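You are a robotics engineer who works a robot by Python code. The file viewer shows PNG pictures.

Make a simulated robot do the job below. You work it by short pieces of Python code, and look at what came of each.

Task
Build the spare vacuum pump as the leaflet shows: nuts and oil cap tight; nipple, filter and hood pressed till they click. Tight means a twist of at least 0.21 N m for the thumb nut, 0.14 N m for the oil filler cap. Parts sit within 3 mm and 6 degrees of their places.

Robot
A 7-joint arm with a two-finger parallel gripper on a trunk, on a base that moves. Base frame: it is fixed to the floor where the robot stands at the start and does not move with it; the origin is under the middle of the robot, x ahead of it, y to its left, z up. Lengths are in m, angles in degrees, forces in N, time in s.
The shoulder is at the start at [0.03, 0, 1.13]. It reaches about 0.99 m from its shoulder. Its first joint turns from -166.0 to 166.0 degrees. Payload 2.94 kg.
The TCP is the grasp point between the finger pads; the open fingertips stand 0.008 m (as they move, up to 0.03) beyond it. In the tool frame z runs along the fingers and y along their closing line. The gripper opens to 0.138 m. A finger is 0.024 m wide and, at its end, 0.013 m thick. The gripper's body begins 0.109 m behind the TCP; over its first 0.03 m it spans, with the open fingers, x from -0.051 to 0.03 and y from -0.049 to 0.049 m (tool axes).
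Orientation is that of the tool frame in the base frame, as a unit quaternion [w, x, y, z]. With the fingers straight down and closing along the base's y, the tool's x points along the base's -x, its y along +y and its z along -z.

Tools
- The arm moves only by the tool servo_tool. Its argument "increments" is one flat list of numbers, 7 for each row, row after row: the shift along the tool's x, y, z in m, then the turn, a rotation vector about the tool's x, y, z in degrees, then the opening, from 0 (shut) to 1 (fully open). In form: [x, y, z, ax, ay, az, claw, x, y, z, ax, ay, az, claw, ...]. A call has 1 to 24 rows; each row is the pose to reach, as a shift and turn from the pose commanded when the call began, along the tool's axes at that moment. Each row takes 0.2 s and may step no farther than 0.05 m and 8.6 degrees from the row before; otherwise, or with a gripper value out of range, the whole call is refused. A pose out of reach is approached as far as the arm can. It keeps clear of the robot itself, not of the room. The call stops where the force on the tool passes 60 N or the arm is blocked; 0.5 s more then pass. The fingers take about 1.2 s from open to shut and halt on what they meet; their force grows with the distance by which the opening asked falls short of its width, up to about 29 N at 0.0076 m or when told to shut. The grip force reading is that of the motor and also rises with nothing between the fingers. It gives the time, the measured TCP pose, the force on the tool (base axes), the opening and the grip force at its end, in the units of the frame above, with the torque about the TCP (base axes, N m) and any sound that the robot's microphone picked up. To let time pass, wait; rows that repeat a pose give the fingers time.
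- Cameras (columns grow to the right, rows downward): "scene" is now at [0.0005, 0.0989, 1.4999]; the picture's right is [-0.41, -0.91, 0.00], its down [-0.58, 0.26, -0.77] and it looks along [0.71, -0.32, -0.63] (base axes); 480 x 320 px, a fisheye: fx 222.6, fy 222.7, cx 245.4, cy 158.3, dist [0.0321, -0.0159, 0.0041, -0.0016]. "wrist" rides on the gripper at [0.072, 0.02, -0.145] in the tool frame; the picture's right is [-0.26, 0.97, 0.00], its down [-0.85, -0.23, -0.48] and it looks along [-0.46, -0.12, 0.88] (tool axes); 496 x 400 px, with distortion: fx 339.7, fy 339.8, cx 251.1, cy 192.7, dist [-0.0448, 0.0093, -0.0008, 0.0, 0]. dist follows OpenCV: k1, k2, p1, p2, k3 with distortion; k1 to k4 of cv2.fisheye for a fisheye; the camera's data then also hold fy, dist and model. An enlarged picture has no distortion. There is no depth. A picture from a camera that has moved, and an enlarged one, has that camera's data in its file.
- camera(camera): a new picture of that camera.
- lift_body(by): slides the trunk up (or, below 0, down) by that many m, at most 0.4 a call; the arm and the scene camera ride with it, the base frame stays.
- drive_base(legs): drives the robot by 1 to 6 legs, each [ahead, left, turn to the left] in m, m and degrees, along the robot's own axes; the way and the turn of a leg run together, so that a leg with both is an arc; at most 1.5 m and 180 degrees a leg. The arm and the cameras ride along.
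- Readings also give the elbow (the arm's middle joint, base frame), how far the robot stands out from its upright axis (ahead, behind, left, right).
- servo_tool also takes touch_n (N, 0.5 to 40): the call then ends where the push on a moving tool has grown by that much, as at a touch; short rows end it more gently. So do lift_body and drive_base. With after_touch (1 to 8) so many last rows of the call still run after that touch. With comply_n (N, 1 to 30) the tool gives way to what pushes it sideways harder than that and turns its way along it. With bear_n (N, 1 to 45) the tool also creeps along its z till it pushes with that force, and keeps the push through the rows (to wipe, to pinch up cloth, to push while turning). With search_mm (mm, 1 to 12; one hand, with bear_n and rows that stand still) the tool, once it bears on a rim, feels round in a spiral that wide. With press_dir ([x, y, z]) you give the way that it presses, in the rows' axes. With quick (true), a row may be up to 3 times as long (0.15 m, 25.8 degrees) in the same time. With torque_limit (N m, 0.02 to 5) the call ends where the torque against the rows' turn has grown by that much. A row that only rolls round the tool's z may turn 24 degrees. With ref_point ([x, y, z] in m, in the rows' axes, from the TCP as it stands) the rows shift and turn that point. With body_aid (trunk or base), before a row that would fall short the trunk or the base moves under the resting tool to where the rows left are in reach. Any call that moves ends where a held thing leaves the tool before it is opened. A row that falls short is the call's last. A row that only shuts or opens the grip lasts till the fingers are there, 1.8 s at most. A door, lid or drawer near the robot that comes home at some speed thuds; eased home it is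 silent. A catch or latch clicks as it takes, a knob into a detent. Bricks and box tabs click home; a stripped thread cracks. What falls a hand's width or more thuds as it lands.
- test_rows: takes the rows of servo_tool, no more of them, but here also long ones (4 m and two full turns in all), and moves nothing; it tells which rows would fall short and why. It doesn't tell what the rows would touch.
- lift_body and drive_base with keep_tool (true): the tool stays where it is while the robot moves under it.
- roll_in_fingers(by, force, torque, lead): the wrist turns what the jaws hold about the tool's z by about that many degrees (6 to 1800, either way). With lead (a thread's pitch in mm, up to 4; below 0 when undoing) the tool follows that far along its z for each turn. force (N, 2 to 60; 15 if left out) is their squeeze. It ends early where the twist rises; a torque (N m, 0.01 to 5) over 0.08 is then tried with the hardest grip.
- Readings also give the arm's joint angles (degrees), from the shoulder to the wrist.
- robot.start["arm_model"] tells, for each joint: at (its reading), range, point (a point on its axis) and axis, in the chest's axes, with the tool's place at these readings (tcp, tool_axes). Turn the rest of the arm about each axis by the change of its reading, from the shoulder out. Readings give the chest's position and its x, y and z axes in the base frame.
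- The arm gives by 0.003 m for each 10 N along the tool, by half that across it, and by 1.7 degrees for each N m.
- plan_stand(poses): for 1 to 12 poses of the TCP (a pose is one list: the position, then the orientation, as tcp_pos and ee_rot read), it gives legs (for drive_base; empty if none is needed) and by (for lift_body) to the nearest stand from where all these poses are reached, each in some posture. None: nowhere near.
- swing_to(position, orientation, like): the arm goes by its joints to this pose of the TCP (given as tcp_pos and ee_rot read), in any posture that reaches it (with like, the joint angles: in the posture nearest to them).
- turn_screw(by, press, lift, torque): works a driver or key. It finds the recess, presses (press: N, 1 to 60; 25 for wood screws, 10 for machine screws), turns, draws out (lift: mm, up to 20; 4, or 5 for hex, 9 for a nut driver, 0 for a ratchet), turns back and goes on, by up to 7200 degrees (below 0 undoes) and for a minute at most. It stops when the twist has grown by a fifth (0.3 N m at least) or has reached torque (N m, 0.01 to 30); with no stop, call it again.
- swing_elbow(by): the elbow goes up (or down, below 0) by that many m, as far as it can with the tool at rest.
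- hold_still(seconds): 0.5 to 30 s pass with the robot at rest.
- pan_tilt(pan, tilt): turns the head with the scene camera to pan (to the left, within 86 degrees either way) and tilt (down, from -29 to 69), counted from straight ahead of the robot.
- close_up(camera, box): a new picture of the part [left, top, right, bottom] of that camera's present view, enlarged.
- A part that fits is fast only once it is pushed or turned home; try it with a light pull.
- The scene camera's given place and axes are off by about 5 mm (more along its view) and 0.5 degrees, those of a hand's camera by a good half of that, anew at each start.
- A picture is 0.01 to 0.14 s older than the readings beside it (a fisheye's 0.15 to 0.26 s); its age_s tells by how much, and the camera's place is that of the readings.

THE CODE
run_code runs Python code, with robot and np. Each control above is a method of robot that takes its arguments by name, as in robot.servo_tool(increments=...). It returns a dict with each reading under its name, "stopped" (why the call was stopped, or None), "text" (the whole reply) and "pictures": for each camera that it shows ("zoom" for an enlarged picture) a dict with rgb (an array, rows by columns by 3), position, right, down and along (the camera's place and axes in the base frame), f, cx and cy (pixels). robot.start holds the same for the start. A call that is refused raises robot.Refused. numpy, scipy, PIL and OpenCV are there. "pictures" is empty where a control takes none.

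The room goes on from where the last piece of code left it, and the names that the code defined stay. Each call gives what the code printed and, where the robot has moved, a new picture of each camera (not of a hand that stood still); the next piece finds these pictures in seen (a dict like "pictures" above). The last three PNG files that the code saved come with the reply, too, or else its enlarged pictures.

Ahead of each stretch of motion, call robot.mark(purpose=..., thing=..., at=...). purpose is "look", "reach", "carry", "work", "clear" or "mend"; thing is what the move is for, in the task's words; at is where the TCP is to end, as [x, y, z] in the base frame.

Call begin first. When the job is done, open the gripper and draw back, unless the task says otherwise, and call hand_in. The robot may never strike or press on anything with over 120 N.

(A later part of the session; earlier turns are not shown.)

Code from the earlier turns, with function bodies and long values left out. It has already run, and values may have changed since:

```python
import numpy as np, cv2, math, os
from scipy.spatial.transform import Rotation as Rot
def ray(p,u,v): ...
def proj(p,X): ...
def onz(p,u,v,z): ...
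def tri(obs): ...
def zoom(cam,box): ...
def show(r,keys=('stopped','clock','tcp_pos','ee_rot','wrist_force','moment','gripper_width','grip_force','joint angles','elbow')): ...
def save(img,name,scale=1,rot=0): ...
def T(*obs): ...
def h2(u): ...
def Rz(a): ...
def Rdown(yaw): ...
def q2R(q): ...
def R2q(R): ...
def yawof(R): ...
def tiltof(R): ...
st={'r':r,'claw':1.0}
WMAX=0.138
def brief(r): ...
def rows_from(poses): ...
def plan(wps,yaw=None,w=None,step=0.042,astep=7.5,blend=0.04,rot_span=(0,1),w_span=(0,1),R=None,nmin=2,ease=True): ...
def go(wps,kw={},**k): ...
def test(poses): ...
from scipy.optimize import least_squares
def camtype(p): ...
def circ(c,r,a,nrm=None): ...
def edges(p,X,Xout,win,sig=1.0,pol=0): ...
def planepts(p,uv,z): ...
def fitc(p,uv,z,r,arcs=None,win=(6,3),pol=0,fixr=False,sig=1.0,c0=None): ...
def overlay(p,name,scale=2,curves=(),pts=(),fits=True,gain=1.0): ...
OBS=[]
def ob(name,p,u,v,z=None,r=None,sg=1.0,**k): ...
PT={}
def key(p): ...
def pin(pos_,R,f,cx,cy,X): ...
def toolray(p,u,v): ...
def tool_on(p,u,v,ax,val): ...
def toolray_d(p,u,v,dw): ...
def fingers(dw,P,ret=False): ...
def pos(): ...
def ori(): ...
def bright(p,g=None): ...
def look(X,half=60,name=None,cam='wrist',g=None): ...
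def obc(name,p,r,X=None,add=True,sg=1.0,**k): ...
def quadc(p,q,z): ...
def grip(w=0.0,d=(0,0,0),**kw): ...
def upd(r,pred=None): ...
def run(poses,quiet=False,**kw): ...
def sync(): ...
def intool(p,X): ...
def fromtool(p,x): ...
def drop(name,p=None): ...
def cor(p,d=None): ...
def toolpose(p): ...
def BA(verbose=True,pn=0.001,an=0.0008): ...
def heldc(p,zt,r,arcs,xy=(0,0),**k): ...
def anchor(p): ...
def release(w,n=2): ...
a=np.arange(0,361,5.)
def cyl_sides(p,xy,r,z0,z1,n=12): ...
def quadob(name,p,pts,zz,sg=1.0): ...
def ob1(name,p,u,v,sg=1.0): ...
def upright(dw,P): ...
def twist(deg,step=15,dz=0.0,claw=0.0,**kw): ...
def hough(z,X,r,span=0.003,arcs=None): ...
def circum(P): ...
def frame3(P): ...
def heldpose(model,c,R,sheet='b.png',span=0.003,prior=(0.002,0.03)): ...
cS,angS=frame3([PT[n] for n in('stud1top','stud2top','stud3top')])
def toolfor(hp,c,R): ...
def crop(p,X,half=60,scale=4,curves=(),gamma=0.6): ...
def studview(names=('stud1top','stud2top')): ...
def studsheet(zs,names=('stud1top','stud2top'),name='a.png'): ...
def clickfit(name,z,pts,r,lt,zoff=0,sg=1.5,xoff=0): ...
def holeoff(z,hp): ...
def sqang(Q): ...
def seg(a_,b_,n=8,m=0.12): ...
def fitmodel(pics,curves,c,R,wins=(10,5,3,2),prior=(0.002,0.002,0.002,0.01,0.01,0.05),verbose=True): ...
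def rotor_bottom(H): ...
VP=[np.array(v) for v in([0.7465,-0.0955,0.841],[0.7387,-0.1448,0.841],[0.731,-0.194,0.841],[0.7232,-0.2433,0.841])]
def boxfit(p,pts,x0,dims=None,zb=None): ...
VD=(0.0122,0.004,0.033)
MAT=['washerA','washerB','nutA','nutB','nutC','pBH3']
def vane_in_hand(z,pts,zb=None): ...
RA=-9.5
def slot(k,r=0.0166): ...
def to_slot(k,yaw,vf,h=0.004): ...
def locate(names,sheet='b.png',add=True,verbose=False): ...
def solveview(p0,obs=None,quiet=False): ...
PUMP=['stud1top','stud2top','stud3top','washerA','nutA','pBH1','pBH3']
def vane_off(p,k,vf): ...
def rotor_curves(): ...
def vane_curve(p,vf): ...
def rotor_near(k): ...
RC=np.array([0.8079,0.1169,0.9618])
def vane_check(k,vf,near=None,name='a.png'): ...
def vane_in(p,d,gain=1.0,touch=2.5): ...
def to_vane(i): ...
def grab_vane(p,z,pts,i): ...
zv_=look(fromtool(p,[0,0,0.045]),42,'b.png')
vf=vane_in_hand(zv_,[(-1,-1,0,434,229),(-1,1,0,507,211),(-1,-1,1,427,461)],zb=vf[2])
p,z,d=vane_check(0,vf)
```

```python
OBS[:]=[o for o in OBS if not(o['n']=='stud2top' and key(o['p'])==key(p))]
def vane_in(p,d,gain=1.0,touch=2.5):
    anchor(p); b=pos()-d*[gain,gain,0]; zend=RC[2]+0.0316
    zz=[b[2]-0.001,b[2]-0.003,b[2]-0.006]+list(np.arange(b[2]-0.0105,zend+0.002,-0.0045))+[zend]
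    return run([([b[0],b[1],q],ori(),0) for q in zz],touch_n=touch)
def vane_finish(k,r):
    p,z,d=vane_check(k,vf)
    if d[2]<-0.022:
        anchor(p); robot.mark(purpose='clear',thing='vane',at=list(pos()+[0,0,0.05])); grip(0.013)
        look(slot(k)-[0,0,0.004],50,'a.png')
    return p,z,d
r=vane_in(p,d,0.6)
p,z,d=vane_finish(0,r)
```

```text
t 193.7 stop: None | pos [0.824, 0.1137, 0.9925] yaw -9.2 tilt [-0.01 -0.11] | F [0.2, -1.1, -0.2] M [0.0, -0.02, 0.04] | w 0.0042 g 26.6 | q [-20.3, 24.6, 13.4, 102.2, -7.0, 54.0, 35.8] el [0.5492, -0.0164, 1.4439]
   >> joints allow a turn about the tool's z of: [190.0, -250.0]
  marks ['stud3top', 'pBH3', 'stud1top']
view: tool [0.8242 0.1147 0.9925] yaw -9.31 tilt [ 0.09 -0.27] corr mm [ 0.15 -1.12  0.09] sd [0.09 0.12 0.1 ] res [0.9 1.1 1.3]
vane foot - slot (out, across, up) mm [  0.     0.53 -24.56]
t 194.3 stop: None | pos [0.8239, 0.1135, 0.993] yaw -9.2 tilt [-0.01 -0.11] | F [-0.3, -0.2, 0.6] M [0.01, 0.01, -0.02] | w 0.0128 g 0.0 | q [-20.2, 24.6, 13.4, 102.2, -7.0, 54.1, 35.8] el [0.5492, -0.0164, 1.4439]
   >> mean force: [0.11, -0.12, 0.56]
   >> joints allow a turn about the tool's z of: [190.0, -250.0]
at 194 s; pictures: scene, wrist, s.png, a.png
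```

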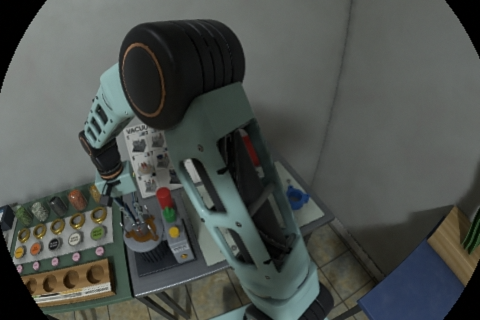

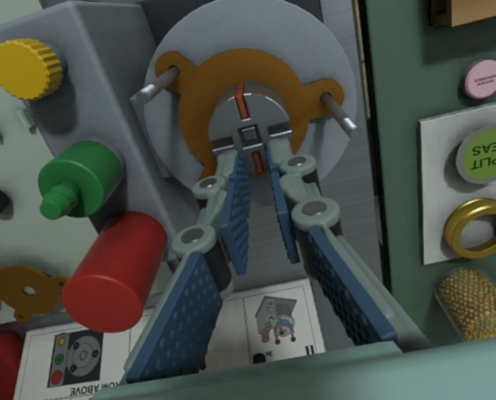

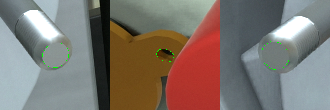

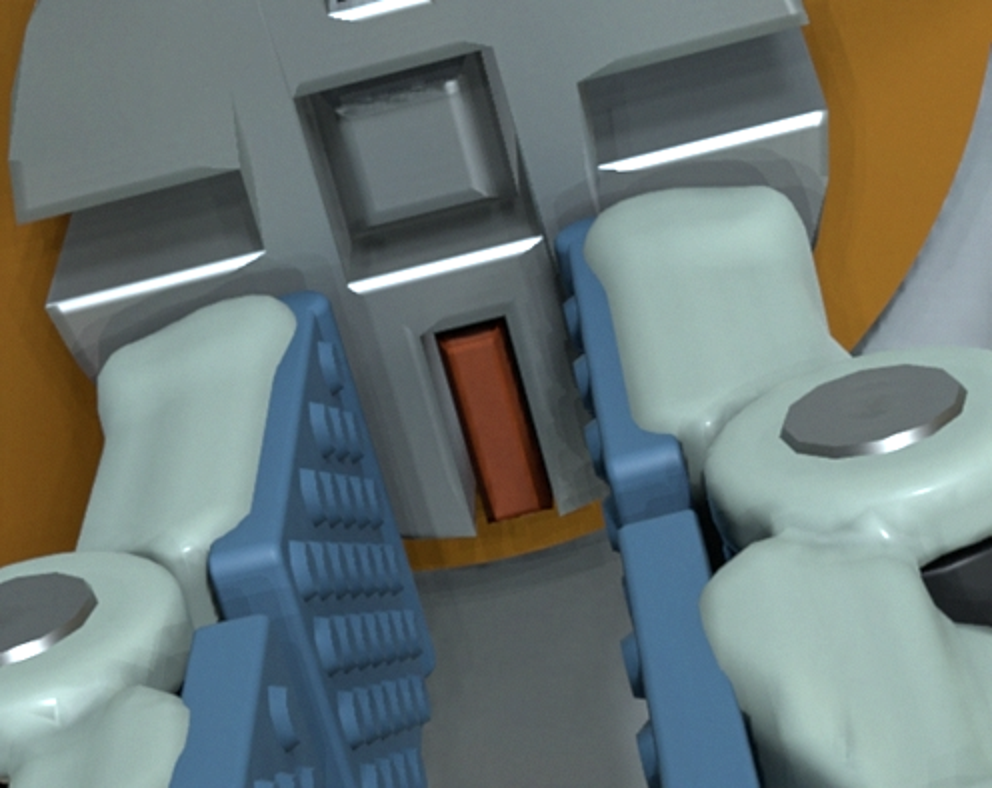

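```python
VP[2]=np.array([0.7308,-0.194,0.841]); VP[3]=np.array([0.723,-0.2434,0.841])
p,z=to_vane(2)
```

```text
t 197.6 stop: None | pos [0.729, -0.1946, 0.8643] yaw -9.2 tilt [0. 0.] | F [-0.7, 0.1, 0.4] M [0.0, 0.0, 0.04] | w 0.0184 g 0.0 | q [10.9, 27.0, -0.5, 126.6, 0.4, 26.4, -12.5] el [0.5548, -0.1255, 1.4327]
   >> joints allow a turn about the tool's z of: [240.0, -220.0]
  marks ['nutB', 'nutC']
view: tool [ 0.7287 -0.1946  0.8643] yaw -9.23 tilt [ 0.04 -0.09] corr mm [-0.8  -0.47 -0.24] sd [0.22 0.2  0.25] res [0.7 0.6]
at 198 s; pictures: scene, wrist, s.png, a.png
```

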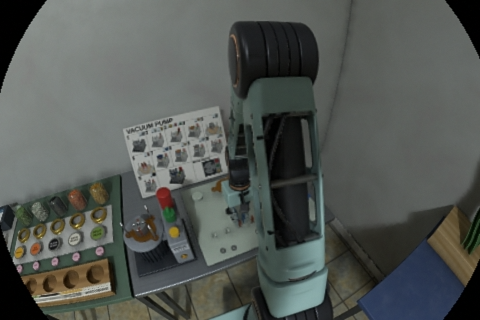

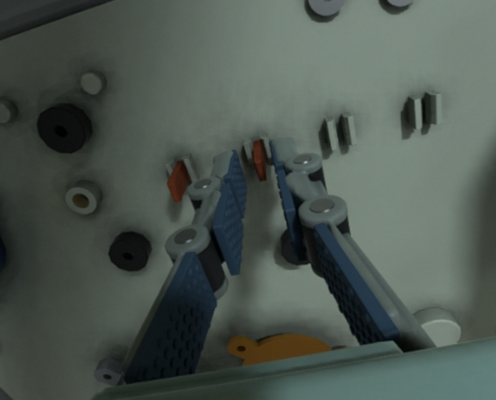

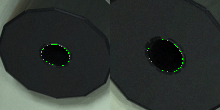

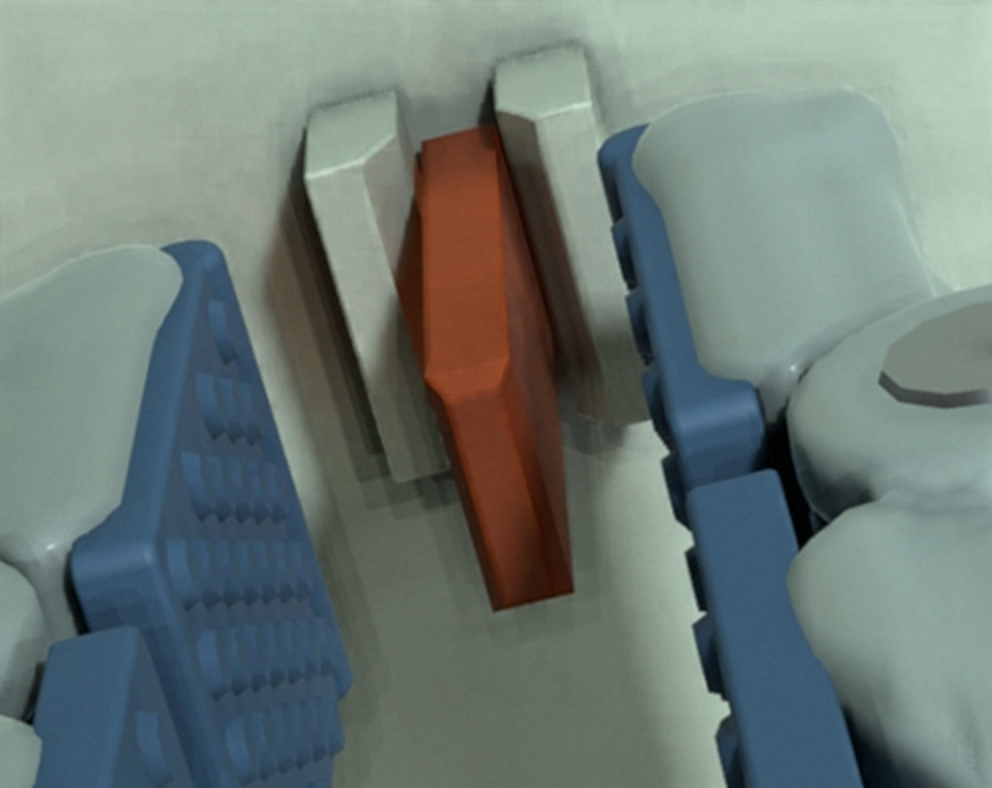

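```python
p,z=grab_vane(p,z,[(-1,-1,1,425,378),(-1,1,1,508,357),(1,1,1,574,592),(1,-1,1,493,611),(-1,-1,0,421,142),(-1,1,0,494,124)],2)
```

```text
[ 730.78 -193.97   -8.76] [-0.   1.5  0.4  1.4 -0.2 -1.2 -0.4 -0.6  0.4 -0.5 -0.1 -0.9]
[-1.9066  1.0257 23.2817]
t 199.0 stop: None | pos [0.7317, -0.1913, 0.863] yaw -9.2 tilt [-0.01 -0.11] | F [0.3, 1.1, 0.9] M [0.0, -0.01, 0.01] | w 0.0042 g 26.6 | q [10.4, 27.3, -0.5, 126.3, 0.4, 26.4, -12.1] el [0.5581, -0.1237, 1.4331]
   >> mean force: [-0.2, -0.07, -0.25]
   >> joints allow a turn about the tool's z of: [240.0, -220.0]
  marks ['nutB', 'nutC']
view: tool [ 0.731  -0.1927  0.8641] yaw -9.17 tilt [ 0.08 -0.09] corr mm [ 0.07  0.9  -0.36] sd [0.22 0.2  0.24] res [0.2 0.1]
at 199 s; pictures: scene, wrist, s.png, a.png
```

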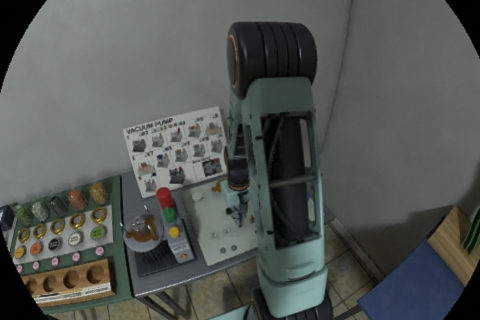

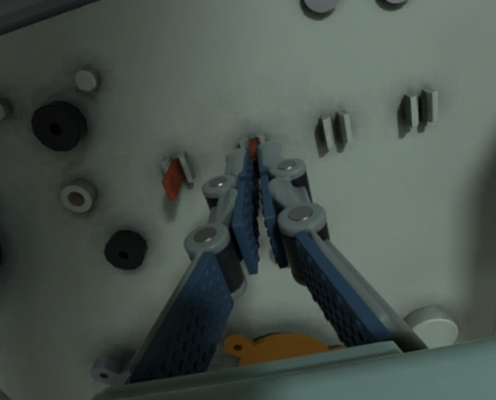

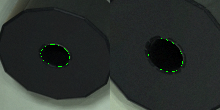

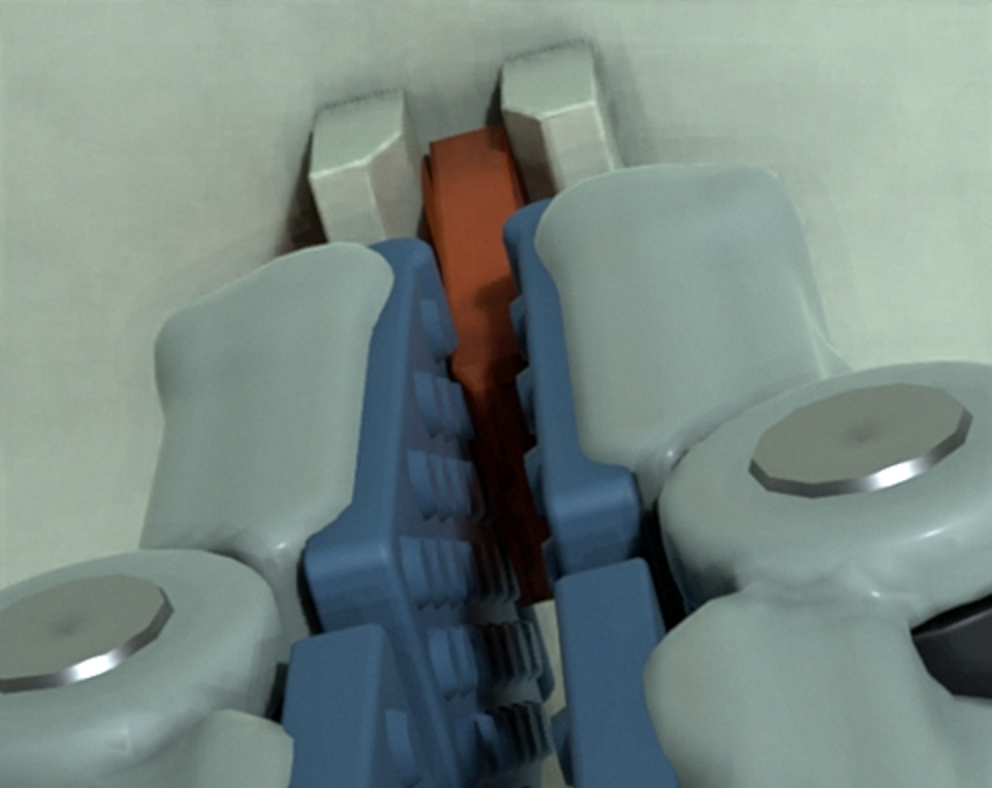

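```python
vf=vane_in_hand(z,[(-1,-1,0,429,143),(-1,1,0,501,125),(-1,-1,1,453,372),(1,-1,1,521,606)])
anchor(p); r=to_slot(3,RA+90,np.array([vf[0],0,vf[2]]))
p,z,d=vane_check(3,vf,3)
zv_=look(fromtool(p,[0,0,0.045]),42,'b.png')
```

```text
vane foot in tool mm [ 0.03 -0.51] 57.28 lean deg 0.13 [ 6.9 -1.8  7.2 -2.1 -5.8  2.6 -6.5  1.   0. ]
t 203.3 stop: None | pos [0.8068, 0.1012, 1.0234] yaw 80.5 tilt [0.26 0.22] | F [-0.6, 0.5, -0.4] M [0.01, -0.02, 0.01] | w 0.0042 g 26.7 | q [-8.4, 20.2, 26.1, 104.9, -10.2, 56.9, -51.9] el [0.5296, -0.0426, 1.4546]
   >> joints allow a turn about the tool's z of: [240.0, -160.0]
  marks ['stud1top', 'stud2top']
view: tool [0.8066 0.1006 1.0244] yaw 80.56 tilt [0.28 0.36] corr mm [-0.78  0.29  0.35] sd [0.16 0.15 0.2 ] res [0.3 0.3]
vane foot - slot (out, across, up) mm [-0.68  2.16  5.33]
rotor seen off by mm [0.17 0.55 0.04]
at 203 s; pictures: scene, wrist, s.png, a.png, b.png
```

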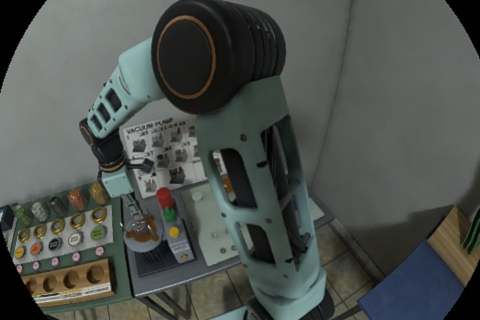

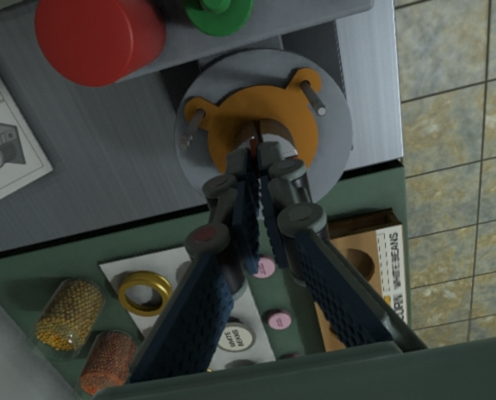

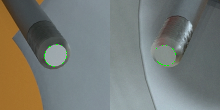

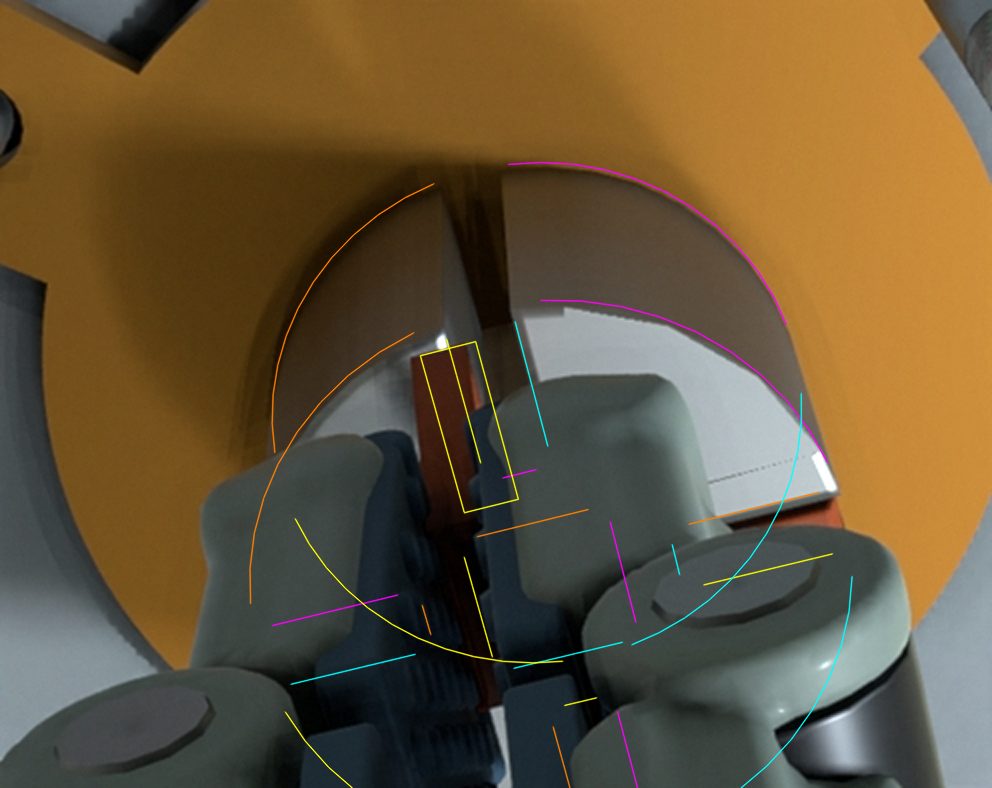

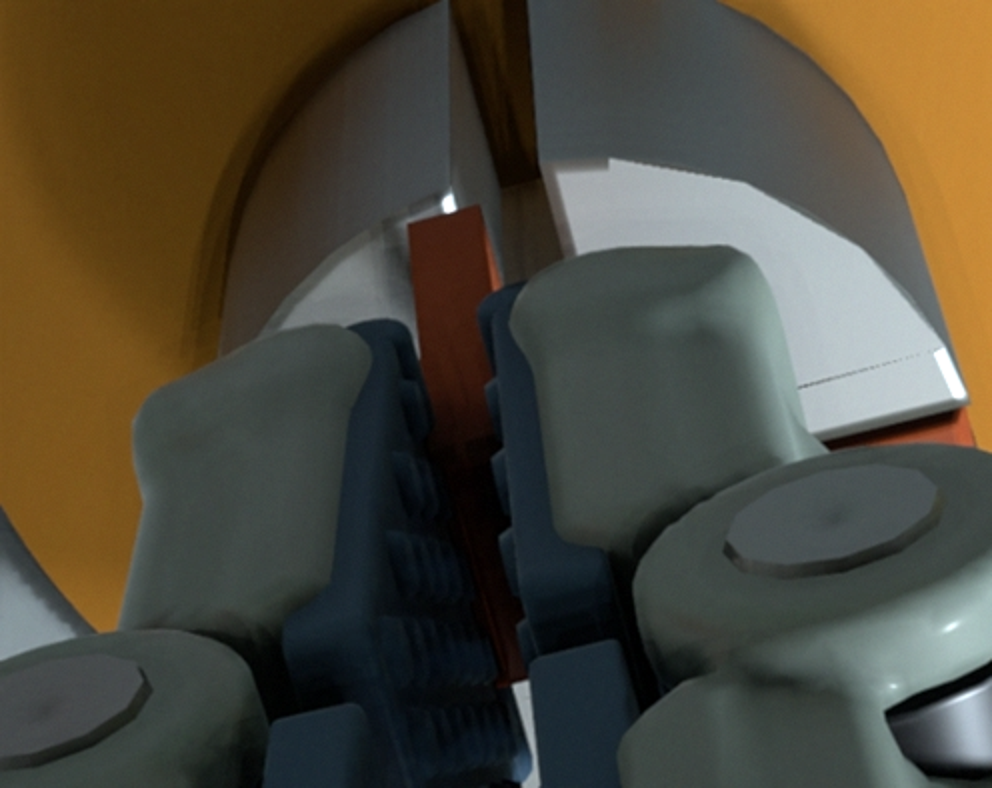

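```python
def foot(zv_,pts,zb):
    P=np.array([tool_on(zv_,h2(u),h2(v),2,zb) for u,v in pts]); m=P.mean(0); f=m-[VD[0]/2,0,0]; print('foot',np.round(f*1e3,2),'width',np.round(np.linalg.norm(P[0]-P[1])*1e3,2)); return f
vf=foot(zv_,[(408,224),(481,205)],vf[2])
def upright_pose(p,vf,k,h,roff=(0,0,0),lean=True):
    u=np.array([0,vf[1]/0.030 if lean else 0,1.]); u/=np.linalg.norm(u)
    ax=np.cross(u,[0,0,1.]); Rc_=Rot.from_rotvec(ax).as_matrix()   # turns u onto z
    Rt=Rdown(RA+90*(k%2))@Rc_
    return slot(k)+np.array(roff)+[0,0,h]-Rt@vf,Rt
st['pose']=toolpose(p)
t,Rt=upright_pose(p,vf,3,0.002,(0.00015,0.0003,0)); print(t,tiltof(Rt))
r=go([t],R=Rt,nmin=2,ease=False)
p,z,d=vane_check(3,vf,3)
```

```text
foot [ 0.02 -1.13 57.28] width 4.04
[0.8063 0.1007 1.0211] [-2.1331  0.357 ]
t 203.9 stop: None | pos [0.8052, 0.1018, 1.0209] yaw 80.5 tilt [-2.1   0.17] | F [0.7, -0.4, 0.2] M [0.0, 0.03, -0.01] | w 0.0042 g 26.4 | q [-8.5, 21.9, 26.0, 103.2, -9.9, 59.1, -52.4] el [0.5379, -0.0465, 1.45]
   >> joints allow a turn about the tool's z of: [240.0, -160.0]
  marks ['stud1top', 'stud2top']
view: tool [0.8057 0.1007 1.0202] yaw 80.55 tilt [-2.07  0.24] corr mm [-0.93 -0.86  1.16] sd [0.15 0.15 0.19] res [0.2 0.1]
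vane foot - slot (out, across, up) mm [-0.18 -0.4   1.11]
rotor seen off by mm [0.08 0.5  0.05]
at 204 s; pictures: scene, wrist, s.png, a.png
```

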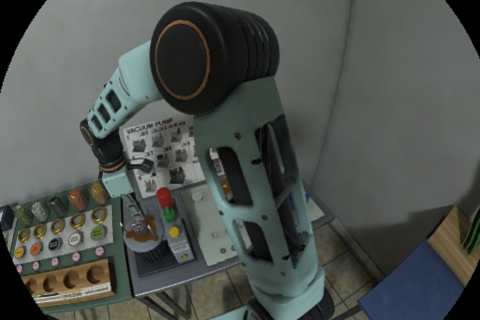

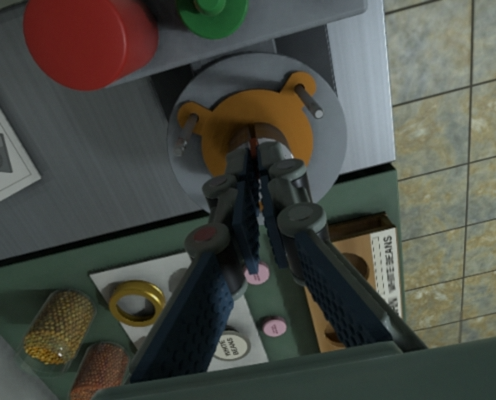

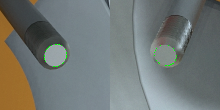

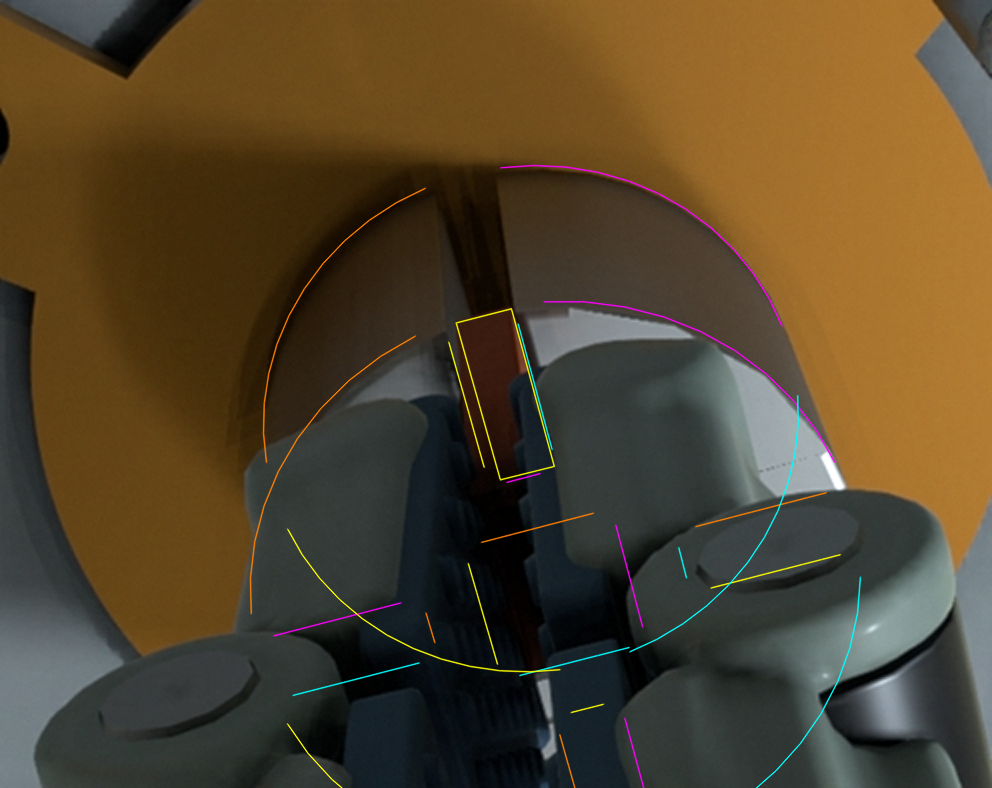

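```python
r=vane_in(p,d-[0.0001,0.0003,0],1.0)
p,z,d=vane_finish(3,r)
```

```text
t 205.9 stop: None | pos [0.8062, 0.1024, 0.992] yaw 80.5 tilt [-2.1   0.17] | F [-0.4, -0.2, 0.1] M [0.01, 0.01, 0.0] | w 0.0042 g 26.9 | q [-9.2, 24.3, 25.4, 104.9, -11.2, 55.2, -51.3] el [0.5502, -0.0425, 1.4451]
   >> joints allow a turn about the tool's z of: [280.0, -160.0]
  marks ['stud1top', 'stud2top', 'stud3top']
view: tool [0.8066 0.1013 0.9926] yaw 80.58 tilt [-1.98  0.27] corr mm [ 0.31 -1.39 -0.81] sd [0.13 0.13 0.11] res [0.4 0.4 0.2]
vane foot - slot (out, across, up) mm [ -0.9    0.4  -26.48]
t 206.5 stop: None | pos [0.8053, 0.1021, 0.9929] yaw 80.7 tilt [-2.3 -0.3] | F [-0.4, 0.8, 1.5] M [0.06, 0.0, 0.0] | w 0.0128 g 0.1 | q [-9.5, 24.5, 25.3, 104.5, -11.5, 55.9, -51.0] el [0.5524, -0.0448, 1.4418]
   >> mean force: [-0.61, -0.05, 1.12]
   >> joints allow a turn about the tool's z of: [280.0, -160.0]
at 207 s; pictures: scene, wrist, s.png, a.png
```

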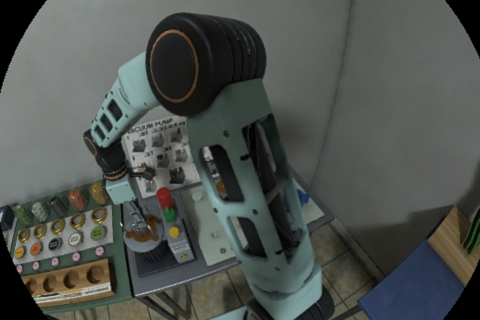

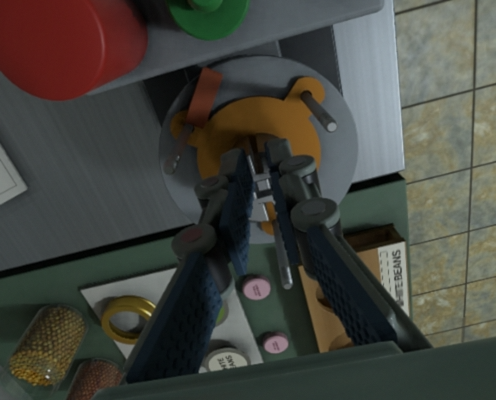

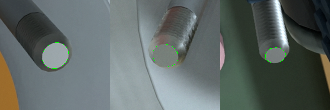

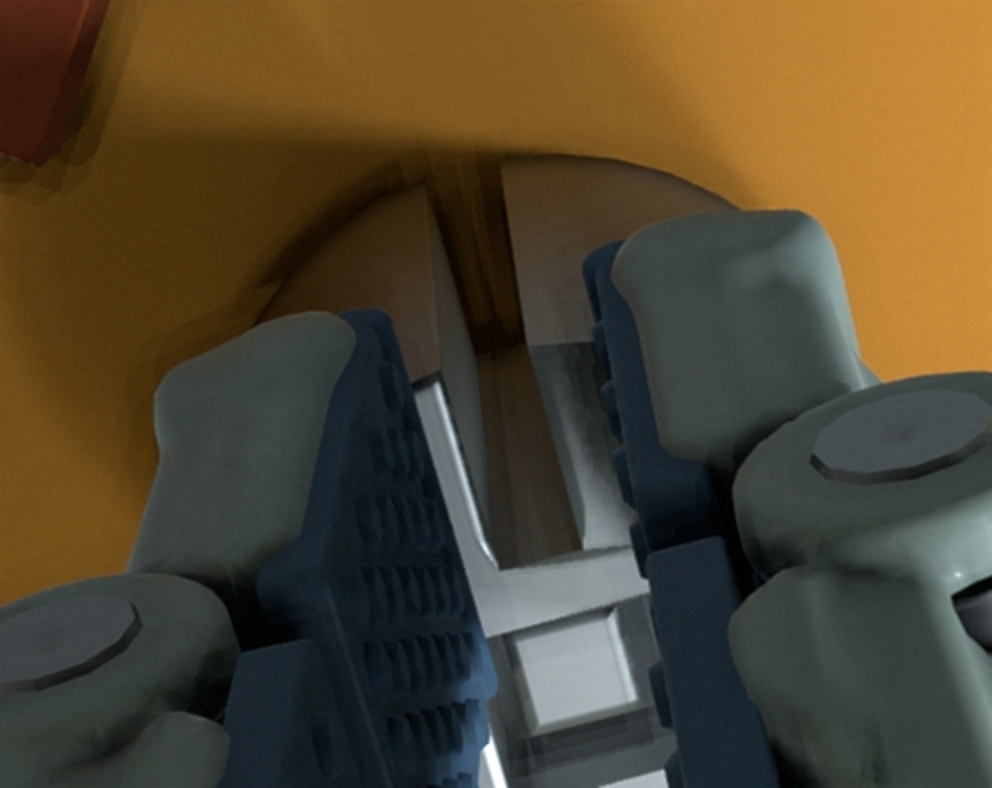

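```python
p=locate(PUMP,sheet=None)
zf=zoom('wrist',[150,50,260,140]); zf['cam']='wrist'; save(np.clip(zf['rgb']*2.2,0,255).astype(np.uint8),'a.png',2)
X=onz(cor(p),204,97,0.93); print(X)
zs_=look(X,20,'b.png',cam='scene')
```

```text
marks ['stud1top', 'stud2top', 'stud3top']
view: tool [0.8062 0.1017 0.9933] yaw 80.58 tilt [-2.14 -0.1 ] corr mm [-0.25 -1.25  1.5 ] sd [0.13 0.14 0.12] res [0.9 0.7 1. ]
[0.8206 0.0613 0.93  ]
at 207 s; pictures: s.png, a.png, b.png
```

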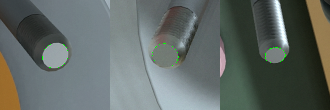

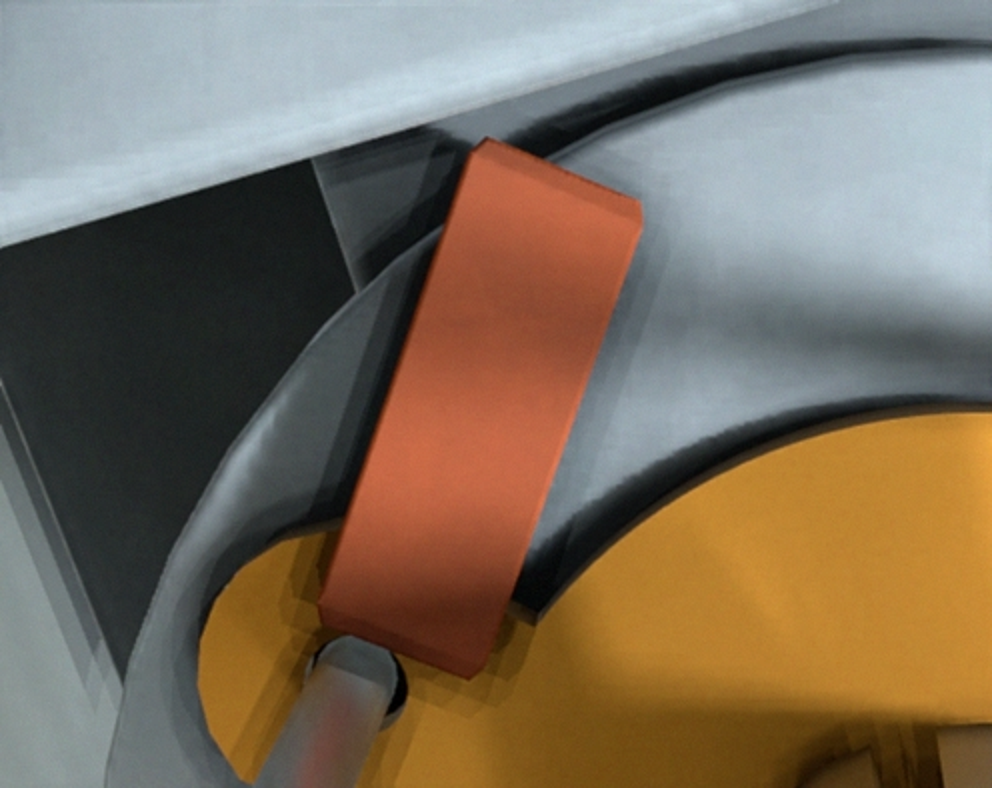

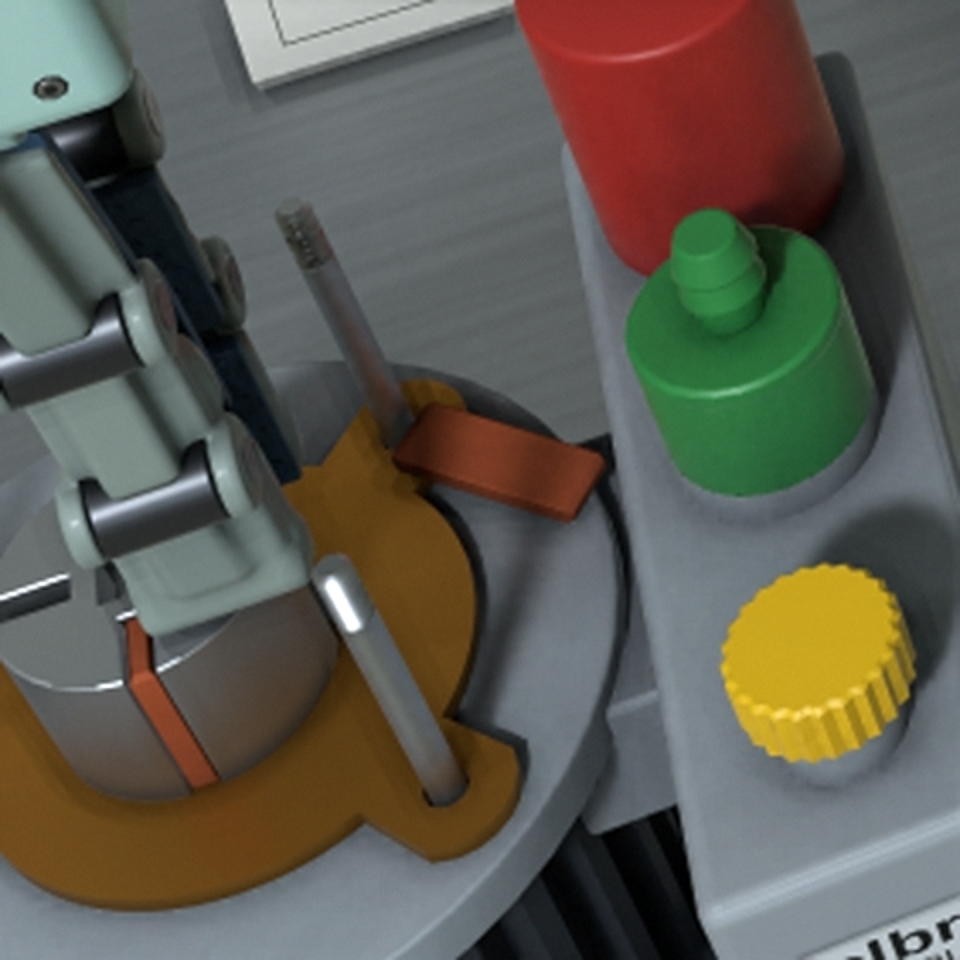

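```python
# top-face corners (inside the end chamfers), wrist and scene
cw=[(470,155),(643,228),(496,652),(318,601)]; cs=[(597,447),(556,511),(396,452),(428,404)]
Q=[]
for (u,v),(u2,v2) in zip(cw,cs):
    X,e=tri([(cor(zf),h2(u),h2(v)),(cor(zs_),h2(u2),h2(v2))]); Q.append(X); print(X,e)
def F(x):
    R=Rz(x[3]*1e3)@Rot.from_rotvec([x[5],x[4],0]).as_matrix(); res=[]
    for (sx,sy),(u,v) in zip([(-1,-1),(-1,1),(1,1),(1,-1)],cw):
        res.append(proj(cor(zf),x[:3]+R@[sx*x[6]/2,sy*0.0061,0])[0]-[h2(u),h2(v)])
    return np.concatenate(res+[[(x[2]-0.9297)/0.0003,(x[4]+0.12)/0.02,x[5]/0.02]])
s=least_squares(F,[0.8225,0.06,0.9297,0.051,-0.12,0,0.031],x_scale=1e-3); print(s.x,np.round(s.fun,1))
VC=s.x[:3].copy(); VA=s.x[3]*1e3
print('flange rim',[np.linalg.norm(onz(cor(zf),h2(u),h2(v),0.9235)[:2]-cS[:2]) for u,v in[(556,162),(800,70),(225,460),(122,690)]])
print('tank edge',[onz(cor(zf),h2(u),h2(v),0.935) for u,v in[(0,247),(313,158),(820,5)]])
print('plate',[onz(cor(zf),h2(u),h2(v),0.9272) for u,v in[(538,625),(650,510),(800,440),(340,530),(200,650)]])
# finger shape, from this picture and the scene picture
t,R=toolpose(p)
zk=zoom('wrist',[150,130,360,290]); zk['cam']='wrist'; save(np.clip(zk['rgb']*2.5,0,255).astype(np.uint8),'a.png',2)
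zs2=look(t+[0,0,0.03],24,'b.png',cam='scene')
```

```text
[0.8139 0.0459 0.9296] [0.17, 0.17]
[0.8057 0.0555 0.9282] [0.72, 0.72]
[0.8269 0.0756 0.9369] [0.78, 0.78]
[0.8373 0.0681 0.9329] [0.89, 0.89]
[ 0.8212  0.061   0.9298  0.0434 -0.1238 -0.0209  0.0313] [ 0.   0.4 -1.1 -0.8 -2.7  2.9  3.8 -2.5  0.4 -0.2 -1. ]
flange rim [np.float64(0.06519512212490002), np.float64(0.06547155049558172), np.float64(0.06584796520984879), np.float64(0.06645002016371476)]
tank edge [array([0.8438, 0.0376, 0.935 ]), array([0.8224, 0.0413, 0.935 ]), array([0.7885, 0.0466, 0.935 ])]
plate [array([0.825 , 0.0764, 0.9272]), array([0.8139, 0.0723, 0.9272]), array([0.8021, 0.0724, 0.9272]), array([0.8346, 0.0643, 0.9272]), array([0.8481, 0.0677, 0.9272])]
at 207 s; pictures: a.png, b.png
```

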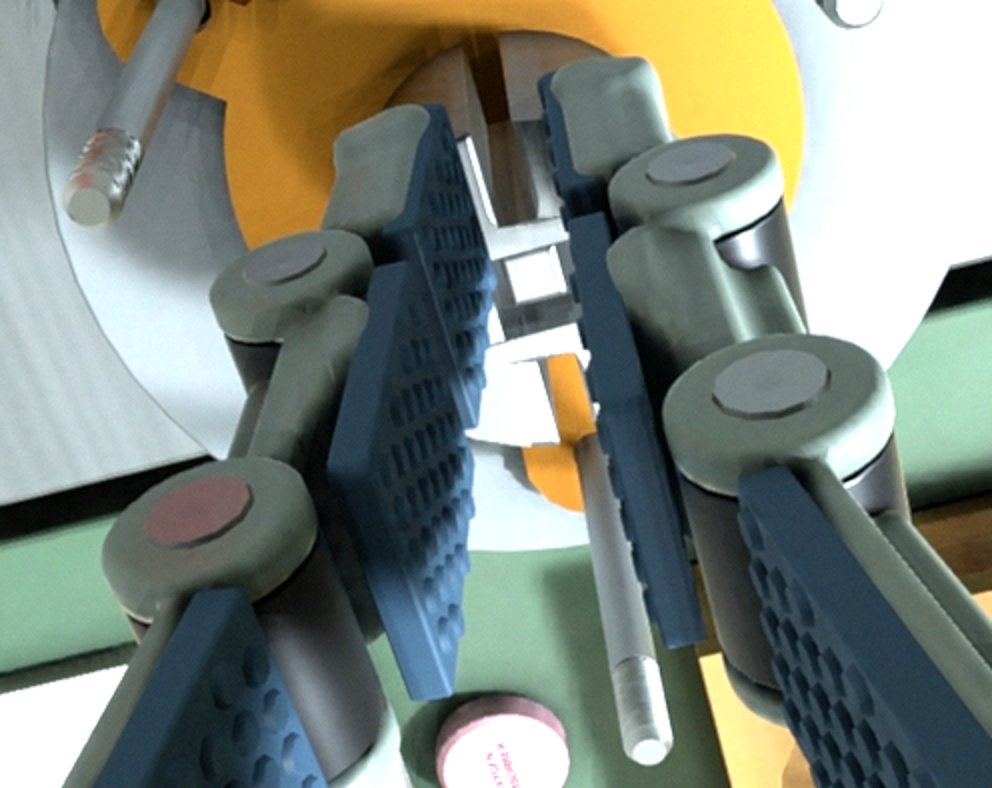

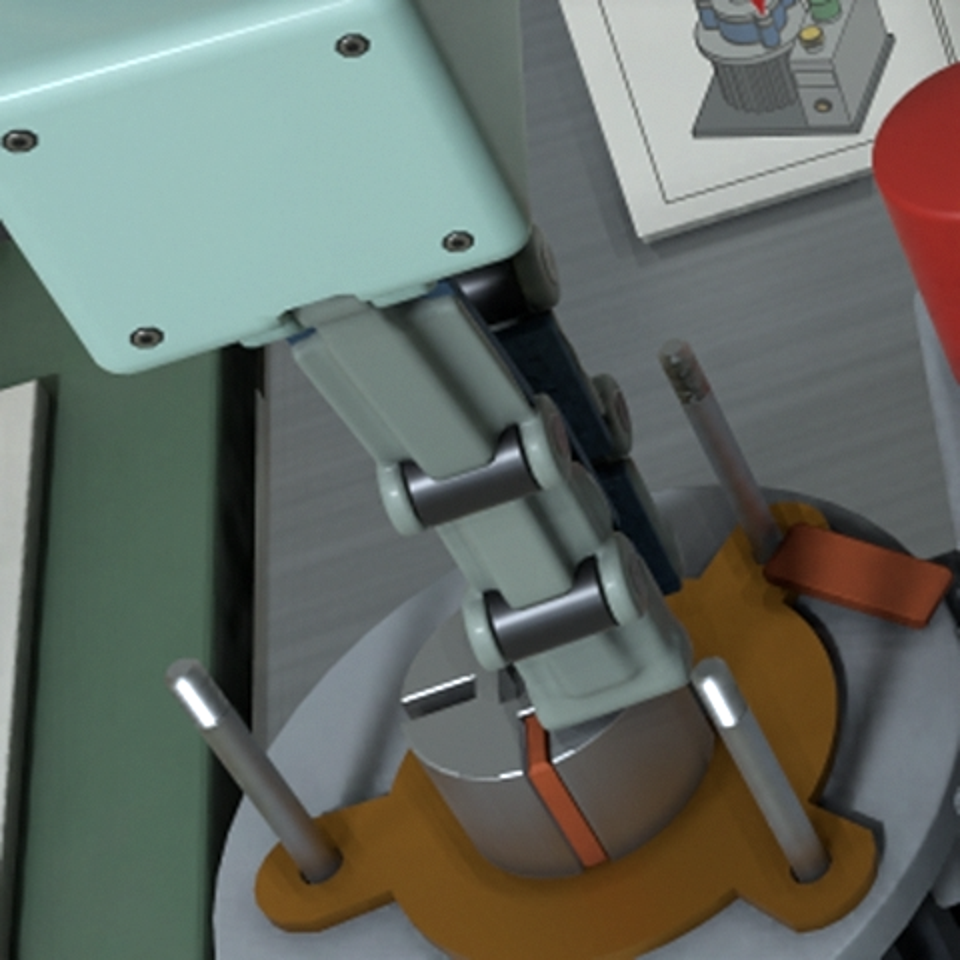

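```python
for nm,(u,v),(u2,v2) in (('k1',(690,160),(634,586)),('k2',(770,384),(557,440))):
    X,e=tri([(cor(zk),h2(u),h2(v)),(cor(zs2),h2(u2),h2(v2))]); print(nm,np.round(intool(zk,X)*1e3,1),e)
for nm,pts in dict(k1R=[(690,160),(782,170),(612,195)],k2R=[(770,384),(893,410),(665,425)],k1L=[(285,257),(211,295)],k2L=[(198,510),(104,555)],tipR=[(660,70),(545,78)]).items():
    print(nm,[np.round(tool_on(zk,h2(u),h2(v),0,0.0145 if i==0 and nm[0]=='k' else 0.012)*1e3,1) for i,(u,v) in enumerate(pts)])
def sketch(tcp,yaw,w,name='a.png',extra=()):
    S=8000; im=np.full((900,900,3),255,np.uint8); c0=np.array([0.815,0.065])
    T=lambda P:np.round(np.c_[450-(np.atleast_2d(P)[:,1]-c0[1])*S,450-(np.atleast_2d(P)[:,0]-c0[0])*S]).astype(np.int32)
    pl_=lambda P,col,cl=True:cv2.polylines(im,[T(P)],cl,col,2,cv2.LINE_AA)
    pl_(circ([0.807,0.113,0],0.041,a),(200,120,0)); pl_(circ(cS,0.0655,a),(150,150,150)); pl_(circ(RC,0.0225,a),(90,90,90))
    pl_(circ(PT['collar'],0.0223,a),(220,0,0)); pl_(circ(PT['inport'],0.018,a),(0,160,0))
    for n in('stud1top','stud2top'):
        pl_(circ(PT[n],0.003,a),(0,0,0)); e=(PT[n]-cS)[:2]; e/=np.linalg.norm(e); q=np.array([-e[1],e[0]]); an=math.degrees(math.atan2(e[1],e[0]))
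        pl_(np.vstack([PT[n][:2]-e*0.011-q*0.009,circ(PT[n],0.0095,np.linspace(an-90,an+90,12))[:,:2],PT[n][:2]-e*0.011+q*0.009]),(200,120,0),False)
    pl_(np.array([[0.8438,0.0376],[0.7885,0.0466]])+np.array([[0.03,-0.005],[-0.03,0.005]]),(0,0,200),False)
    pl_(np.array([VC+Rz(VA)@[sx*0.017,sy*0.0061,0] for sx,sy in[(1,1),(1,-1),(-1,-1),(-1,1)]]),(255,60,0))
    for sg in(1,-1):
        for hw,y0,y1,col in((0.012,w/2,w/2+0.013,(0,120,255)),(0.0145,w/2+0.004,w/2+0.020,(170,200,255))):
            pl_(np.array([np.array(tcp)+Rz(yaw)@[sx*hw,sg*yy,0] for sx,yy in[(1,y0),(1,y1),(-1,y1),(-1,y0)]]),col)
    save(im,name)
sketch(VC,VA,0.019)
```

```text
k1 [11.8 20.2 -4.9] [0.26, 0.26]
k2 [ 12.2  20.9 -47.3] [0.24, 0.24]
k1R [array([ 14.5,  20.1, -10.5]), array([ 12. ,  27.8, -11.8]), array([12. , 12.5, -8.4])]
k2R [array([ 14.5,  20.8, -50.6]), array([ 12. ,  28.3, -53.1]), array([ 12. ,  13.2, -48.8])]
k1L [array([ 14.5, -18.4, -10.1]), array([ 12. , -26.8,  -9. ])]
k2L [array([ 14.5, -20.4, -50.2]), array([ 12. , -28.7, -49.4])]
tipR [array([12. , 20. , 20.7]), array([12. ,  7.4, 27.3])]
at 207 s; pictures: a.png
```

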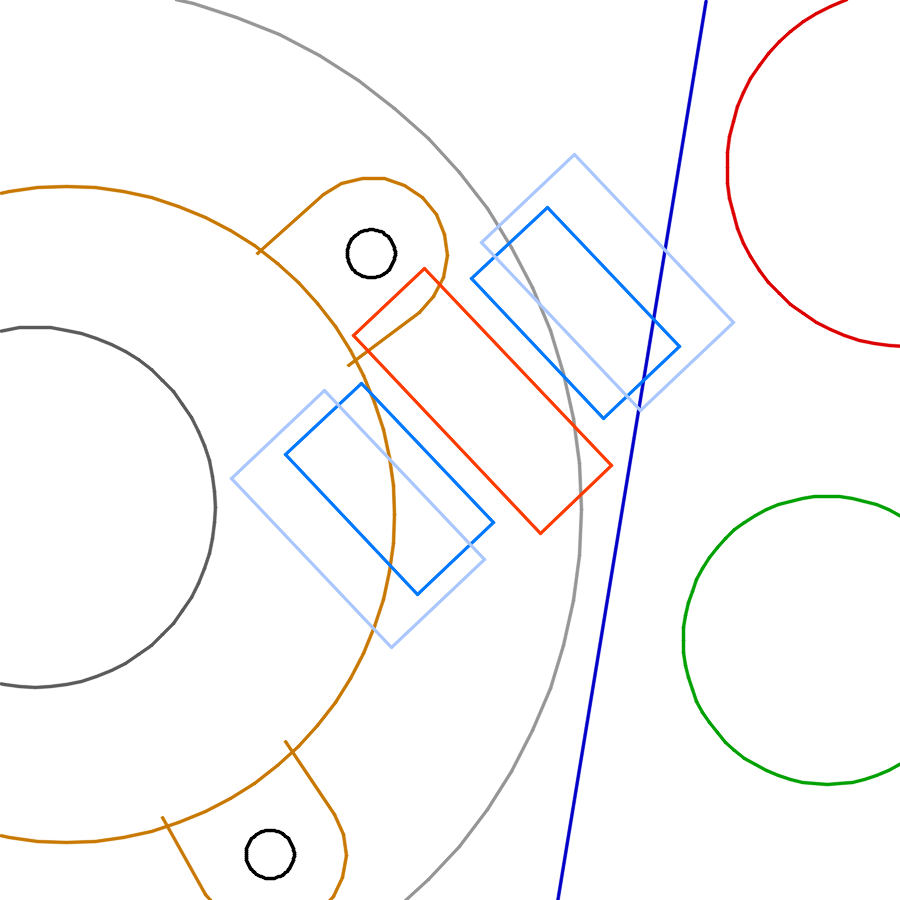

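```python
anchor(p); st['pose']=toolpose(p)
def Rlevel(phi):
    c,s_=math.cos(math.radians(phi)),math.sin(math.radians(phi))
    return np.array([[-s_,0,c],[c,0,s_],[0,1,0.]])
K=PT['collar']
for phi in(45,55,65):
    R=Rlevel(phi); t=np.array([K[0],K[1],1.002])-R[:,2]*0.055
    mid=np.array([t[0],t[1],1.07])-R[:,2]*0.02
    rows=rows_from([(np.array([0.85,0.008,1.07]),Rdown(phi),0.1),(mid,R,0.1),(t,R,0.1)])
    print(phi,robot.test_rows(increments=rows)['text'])
```

```text
45 every row is in reach
55 every row is in reach
65 every row is in reach
at 207 s; pictures: scene, wrist
```

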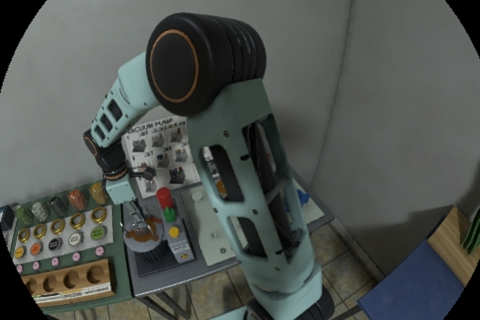

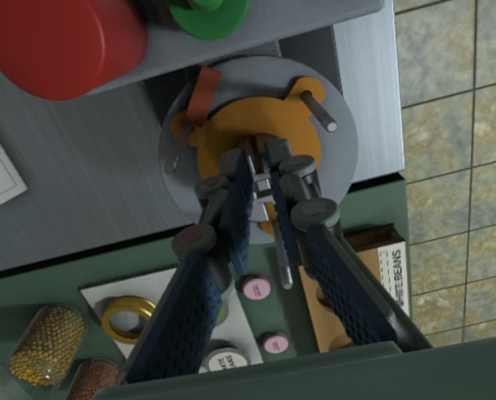

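```python
def pickpose(s_,ztip,lat=0.0):
    R=Rdown(VA)@Rot.from_euler('x',-2,degrees=True).as_matrix()
    tip=VC+Rz(VA)@[s_,lat,0]; tip[2]=ztip
    return tip-R[:,2]*0.030,R
t,R=pickpose(0.006,0.9272); print(t)
robot.mark(purpose='mend',thing='vane that fell out of its slot',at=list(t))
p0=pos()
r=go([[p0[0],p0[1],1.038],[t[0],t[1],1.036],[t[0],t[1],1.028]],R=R,w=0.0168,blend=[0.012,0.006],rot_span=(0.3,0.95),w_span=(0.2,0.6),step=0.02)
p=locate(PUMP)
z=look(VC,60)
def vane_box(c,R): 
    return [np.array([c+R@[sx*0.0157,sy*0.0061,0] for sx,sy in[(1,1),(1,-1),(-1,-1),(-1,1),(1,1)]])]
RV=Rz(VA)@Rot.from_rotvec([-0.02,-0.124,0]).as_matrix()
overlay(z,'a.png',gain=2,curves=vane_box(VC,RV))
```

```text
[0.8263 0.0643 0.9572]
t 209.3 stop: None | pos [0.8254, 0.0637, 1.0266] yaw 43.2 tilt [-1.61  1.58] | F [-0.3, -0.5, -0.6] M [0.0, -0.01, 0.03] | w 0.0159 g 0.1 | q [-9.0, 21.3, 18.1, 101.5, -5.3, 59.6, -24.5] el [0.5359, -0.0482, 1.4533]
   >> joints allow a turn about the tool's z of: [210.0, -190.0]
  marks ['stud1top', 'stud2top', 'stud3top']
view: tool [0.8264 0.0623 1.0275] yaw 43.17 tilt [-1.65  1.53] corr mm [-0.3  -0.63  0.42] sd [0.16 0.17 0.17] res [0.5 0.6 0.7]
at 209 s; pictures: scene, wrist, b.png, a.png
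```

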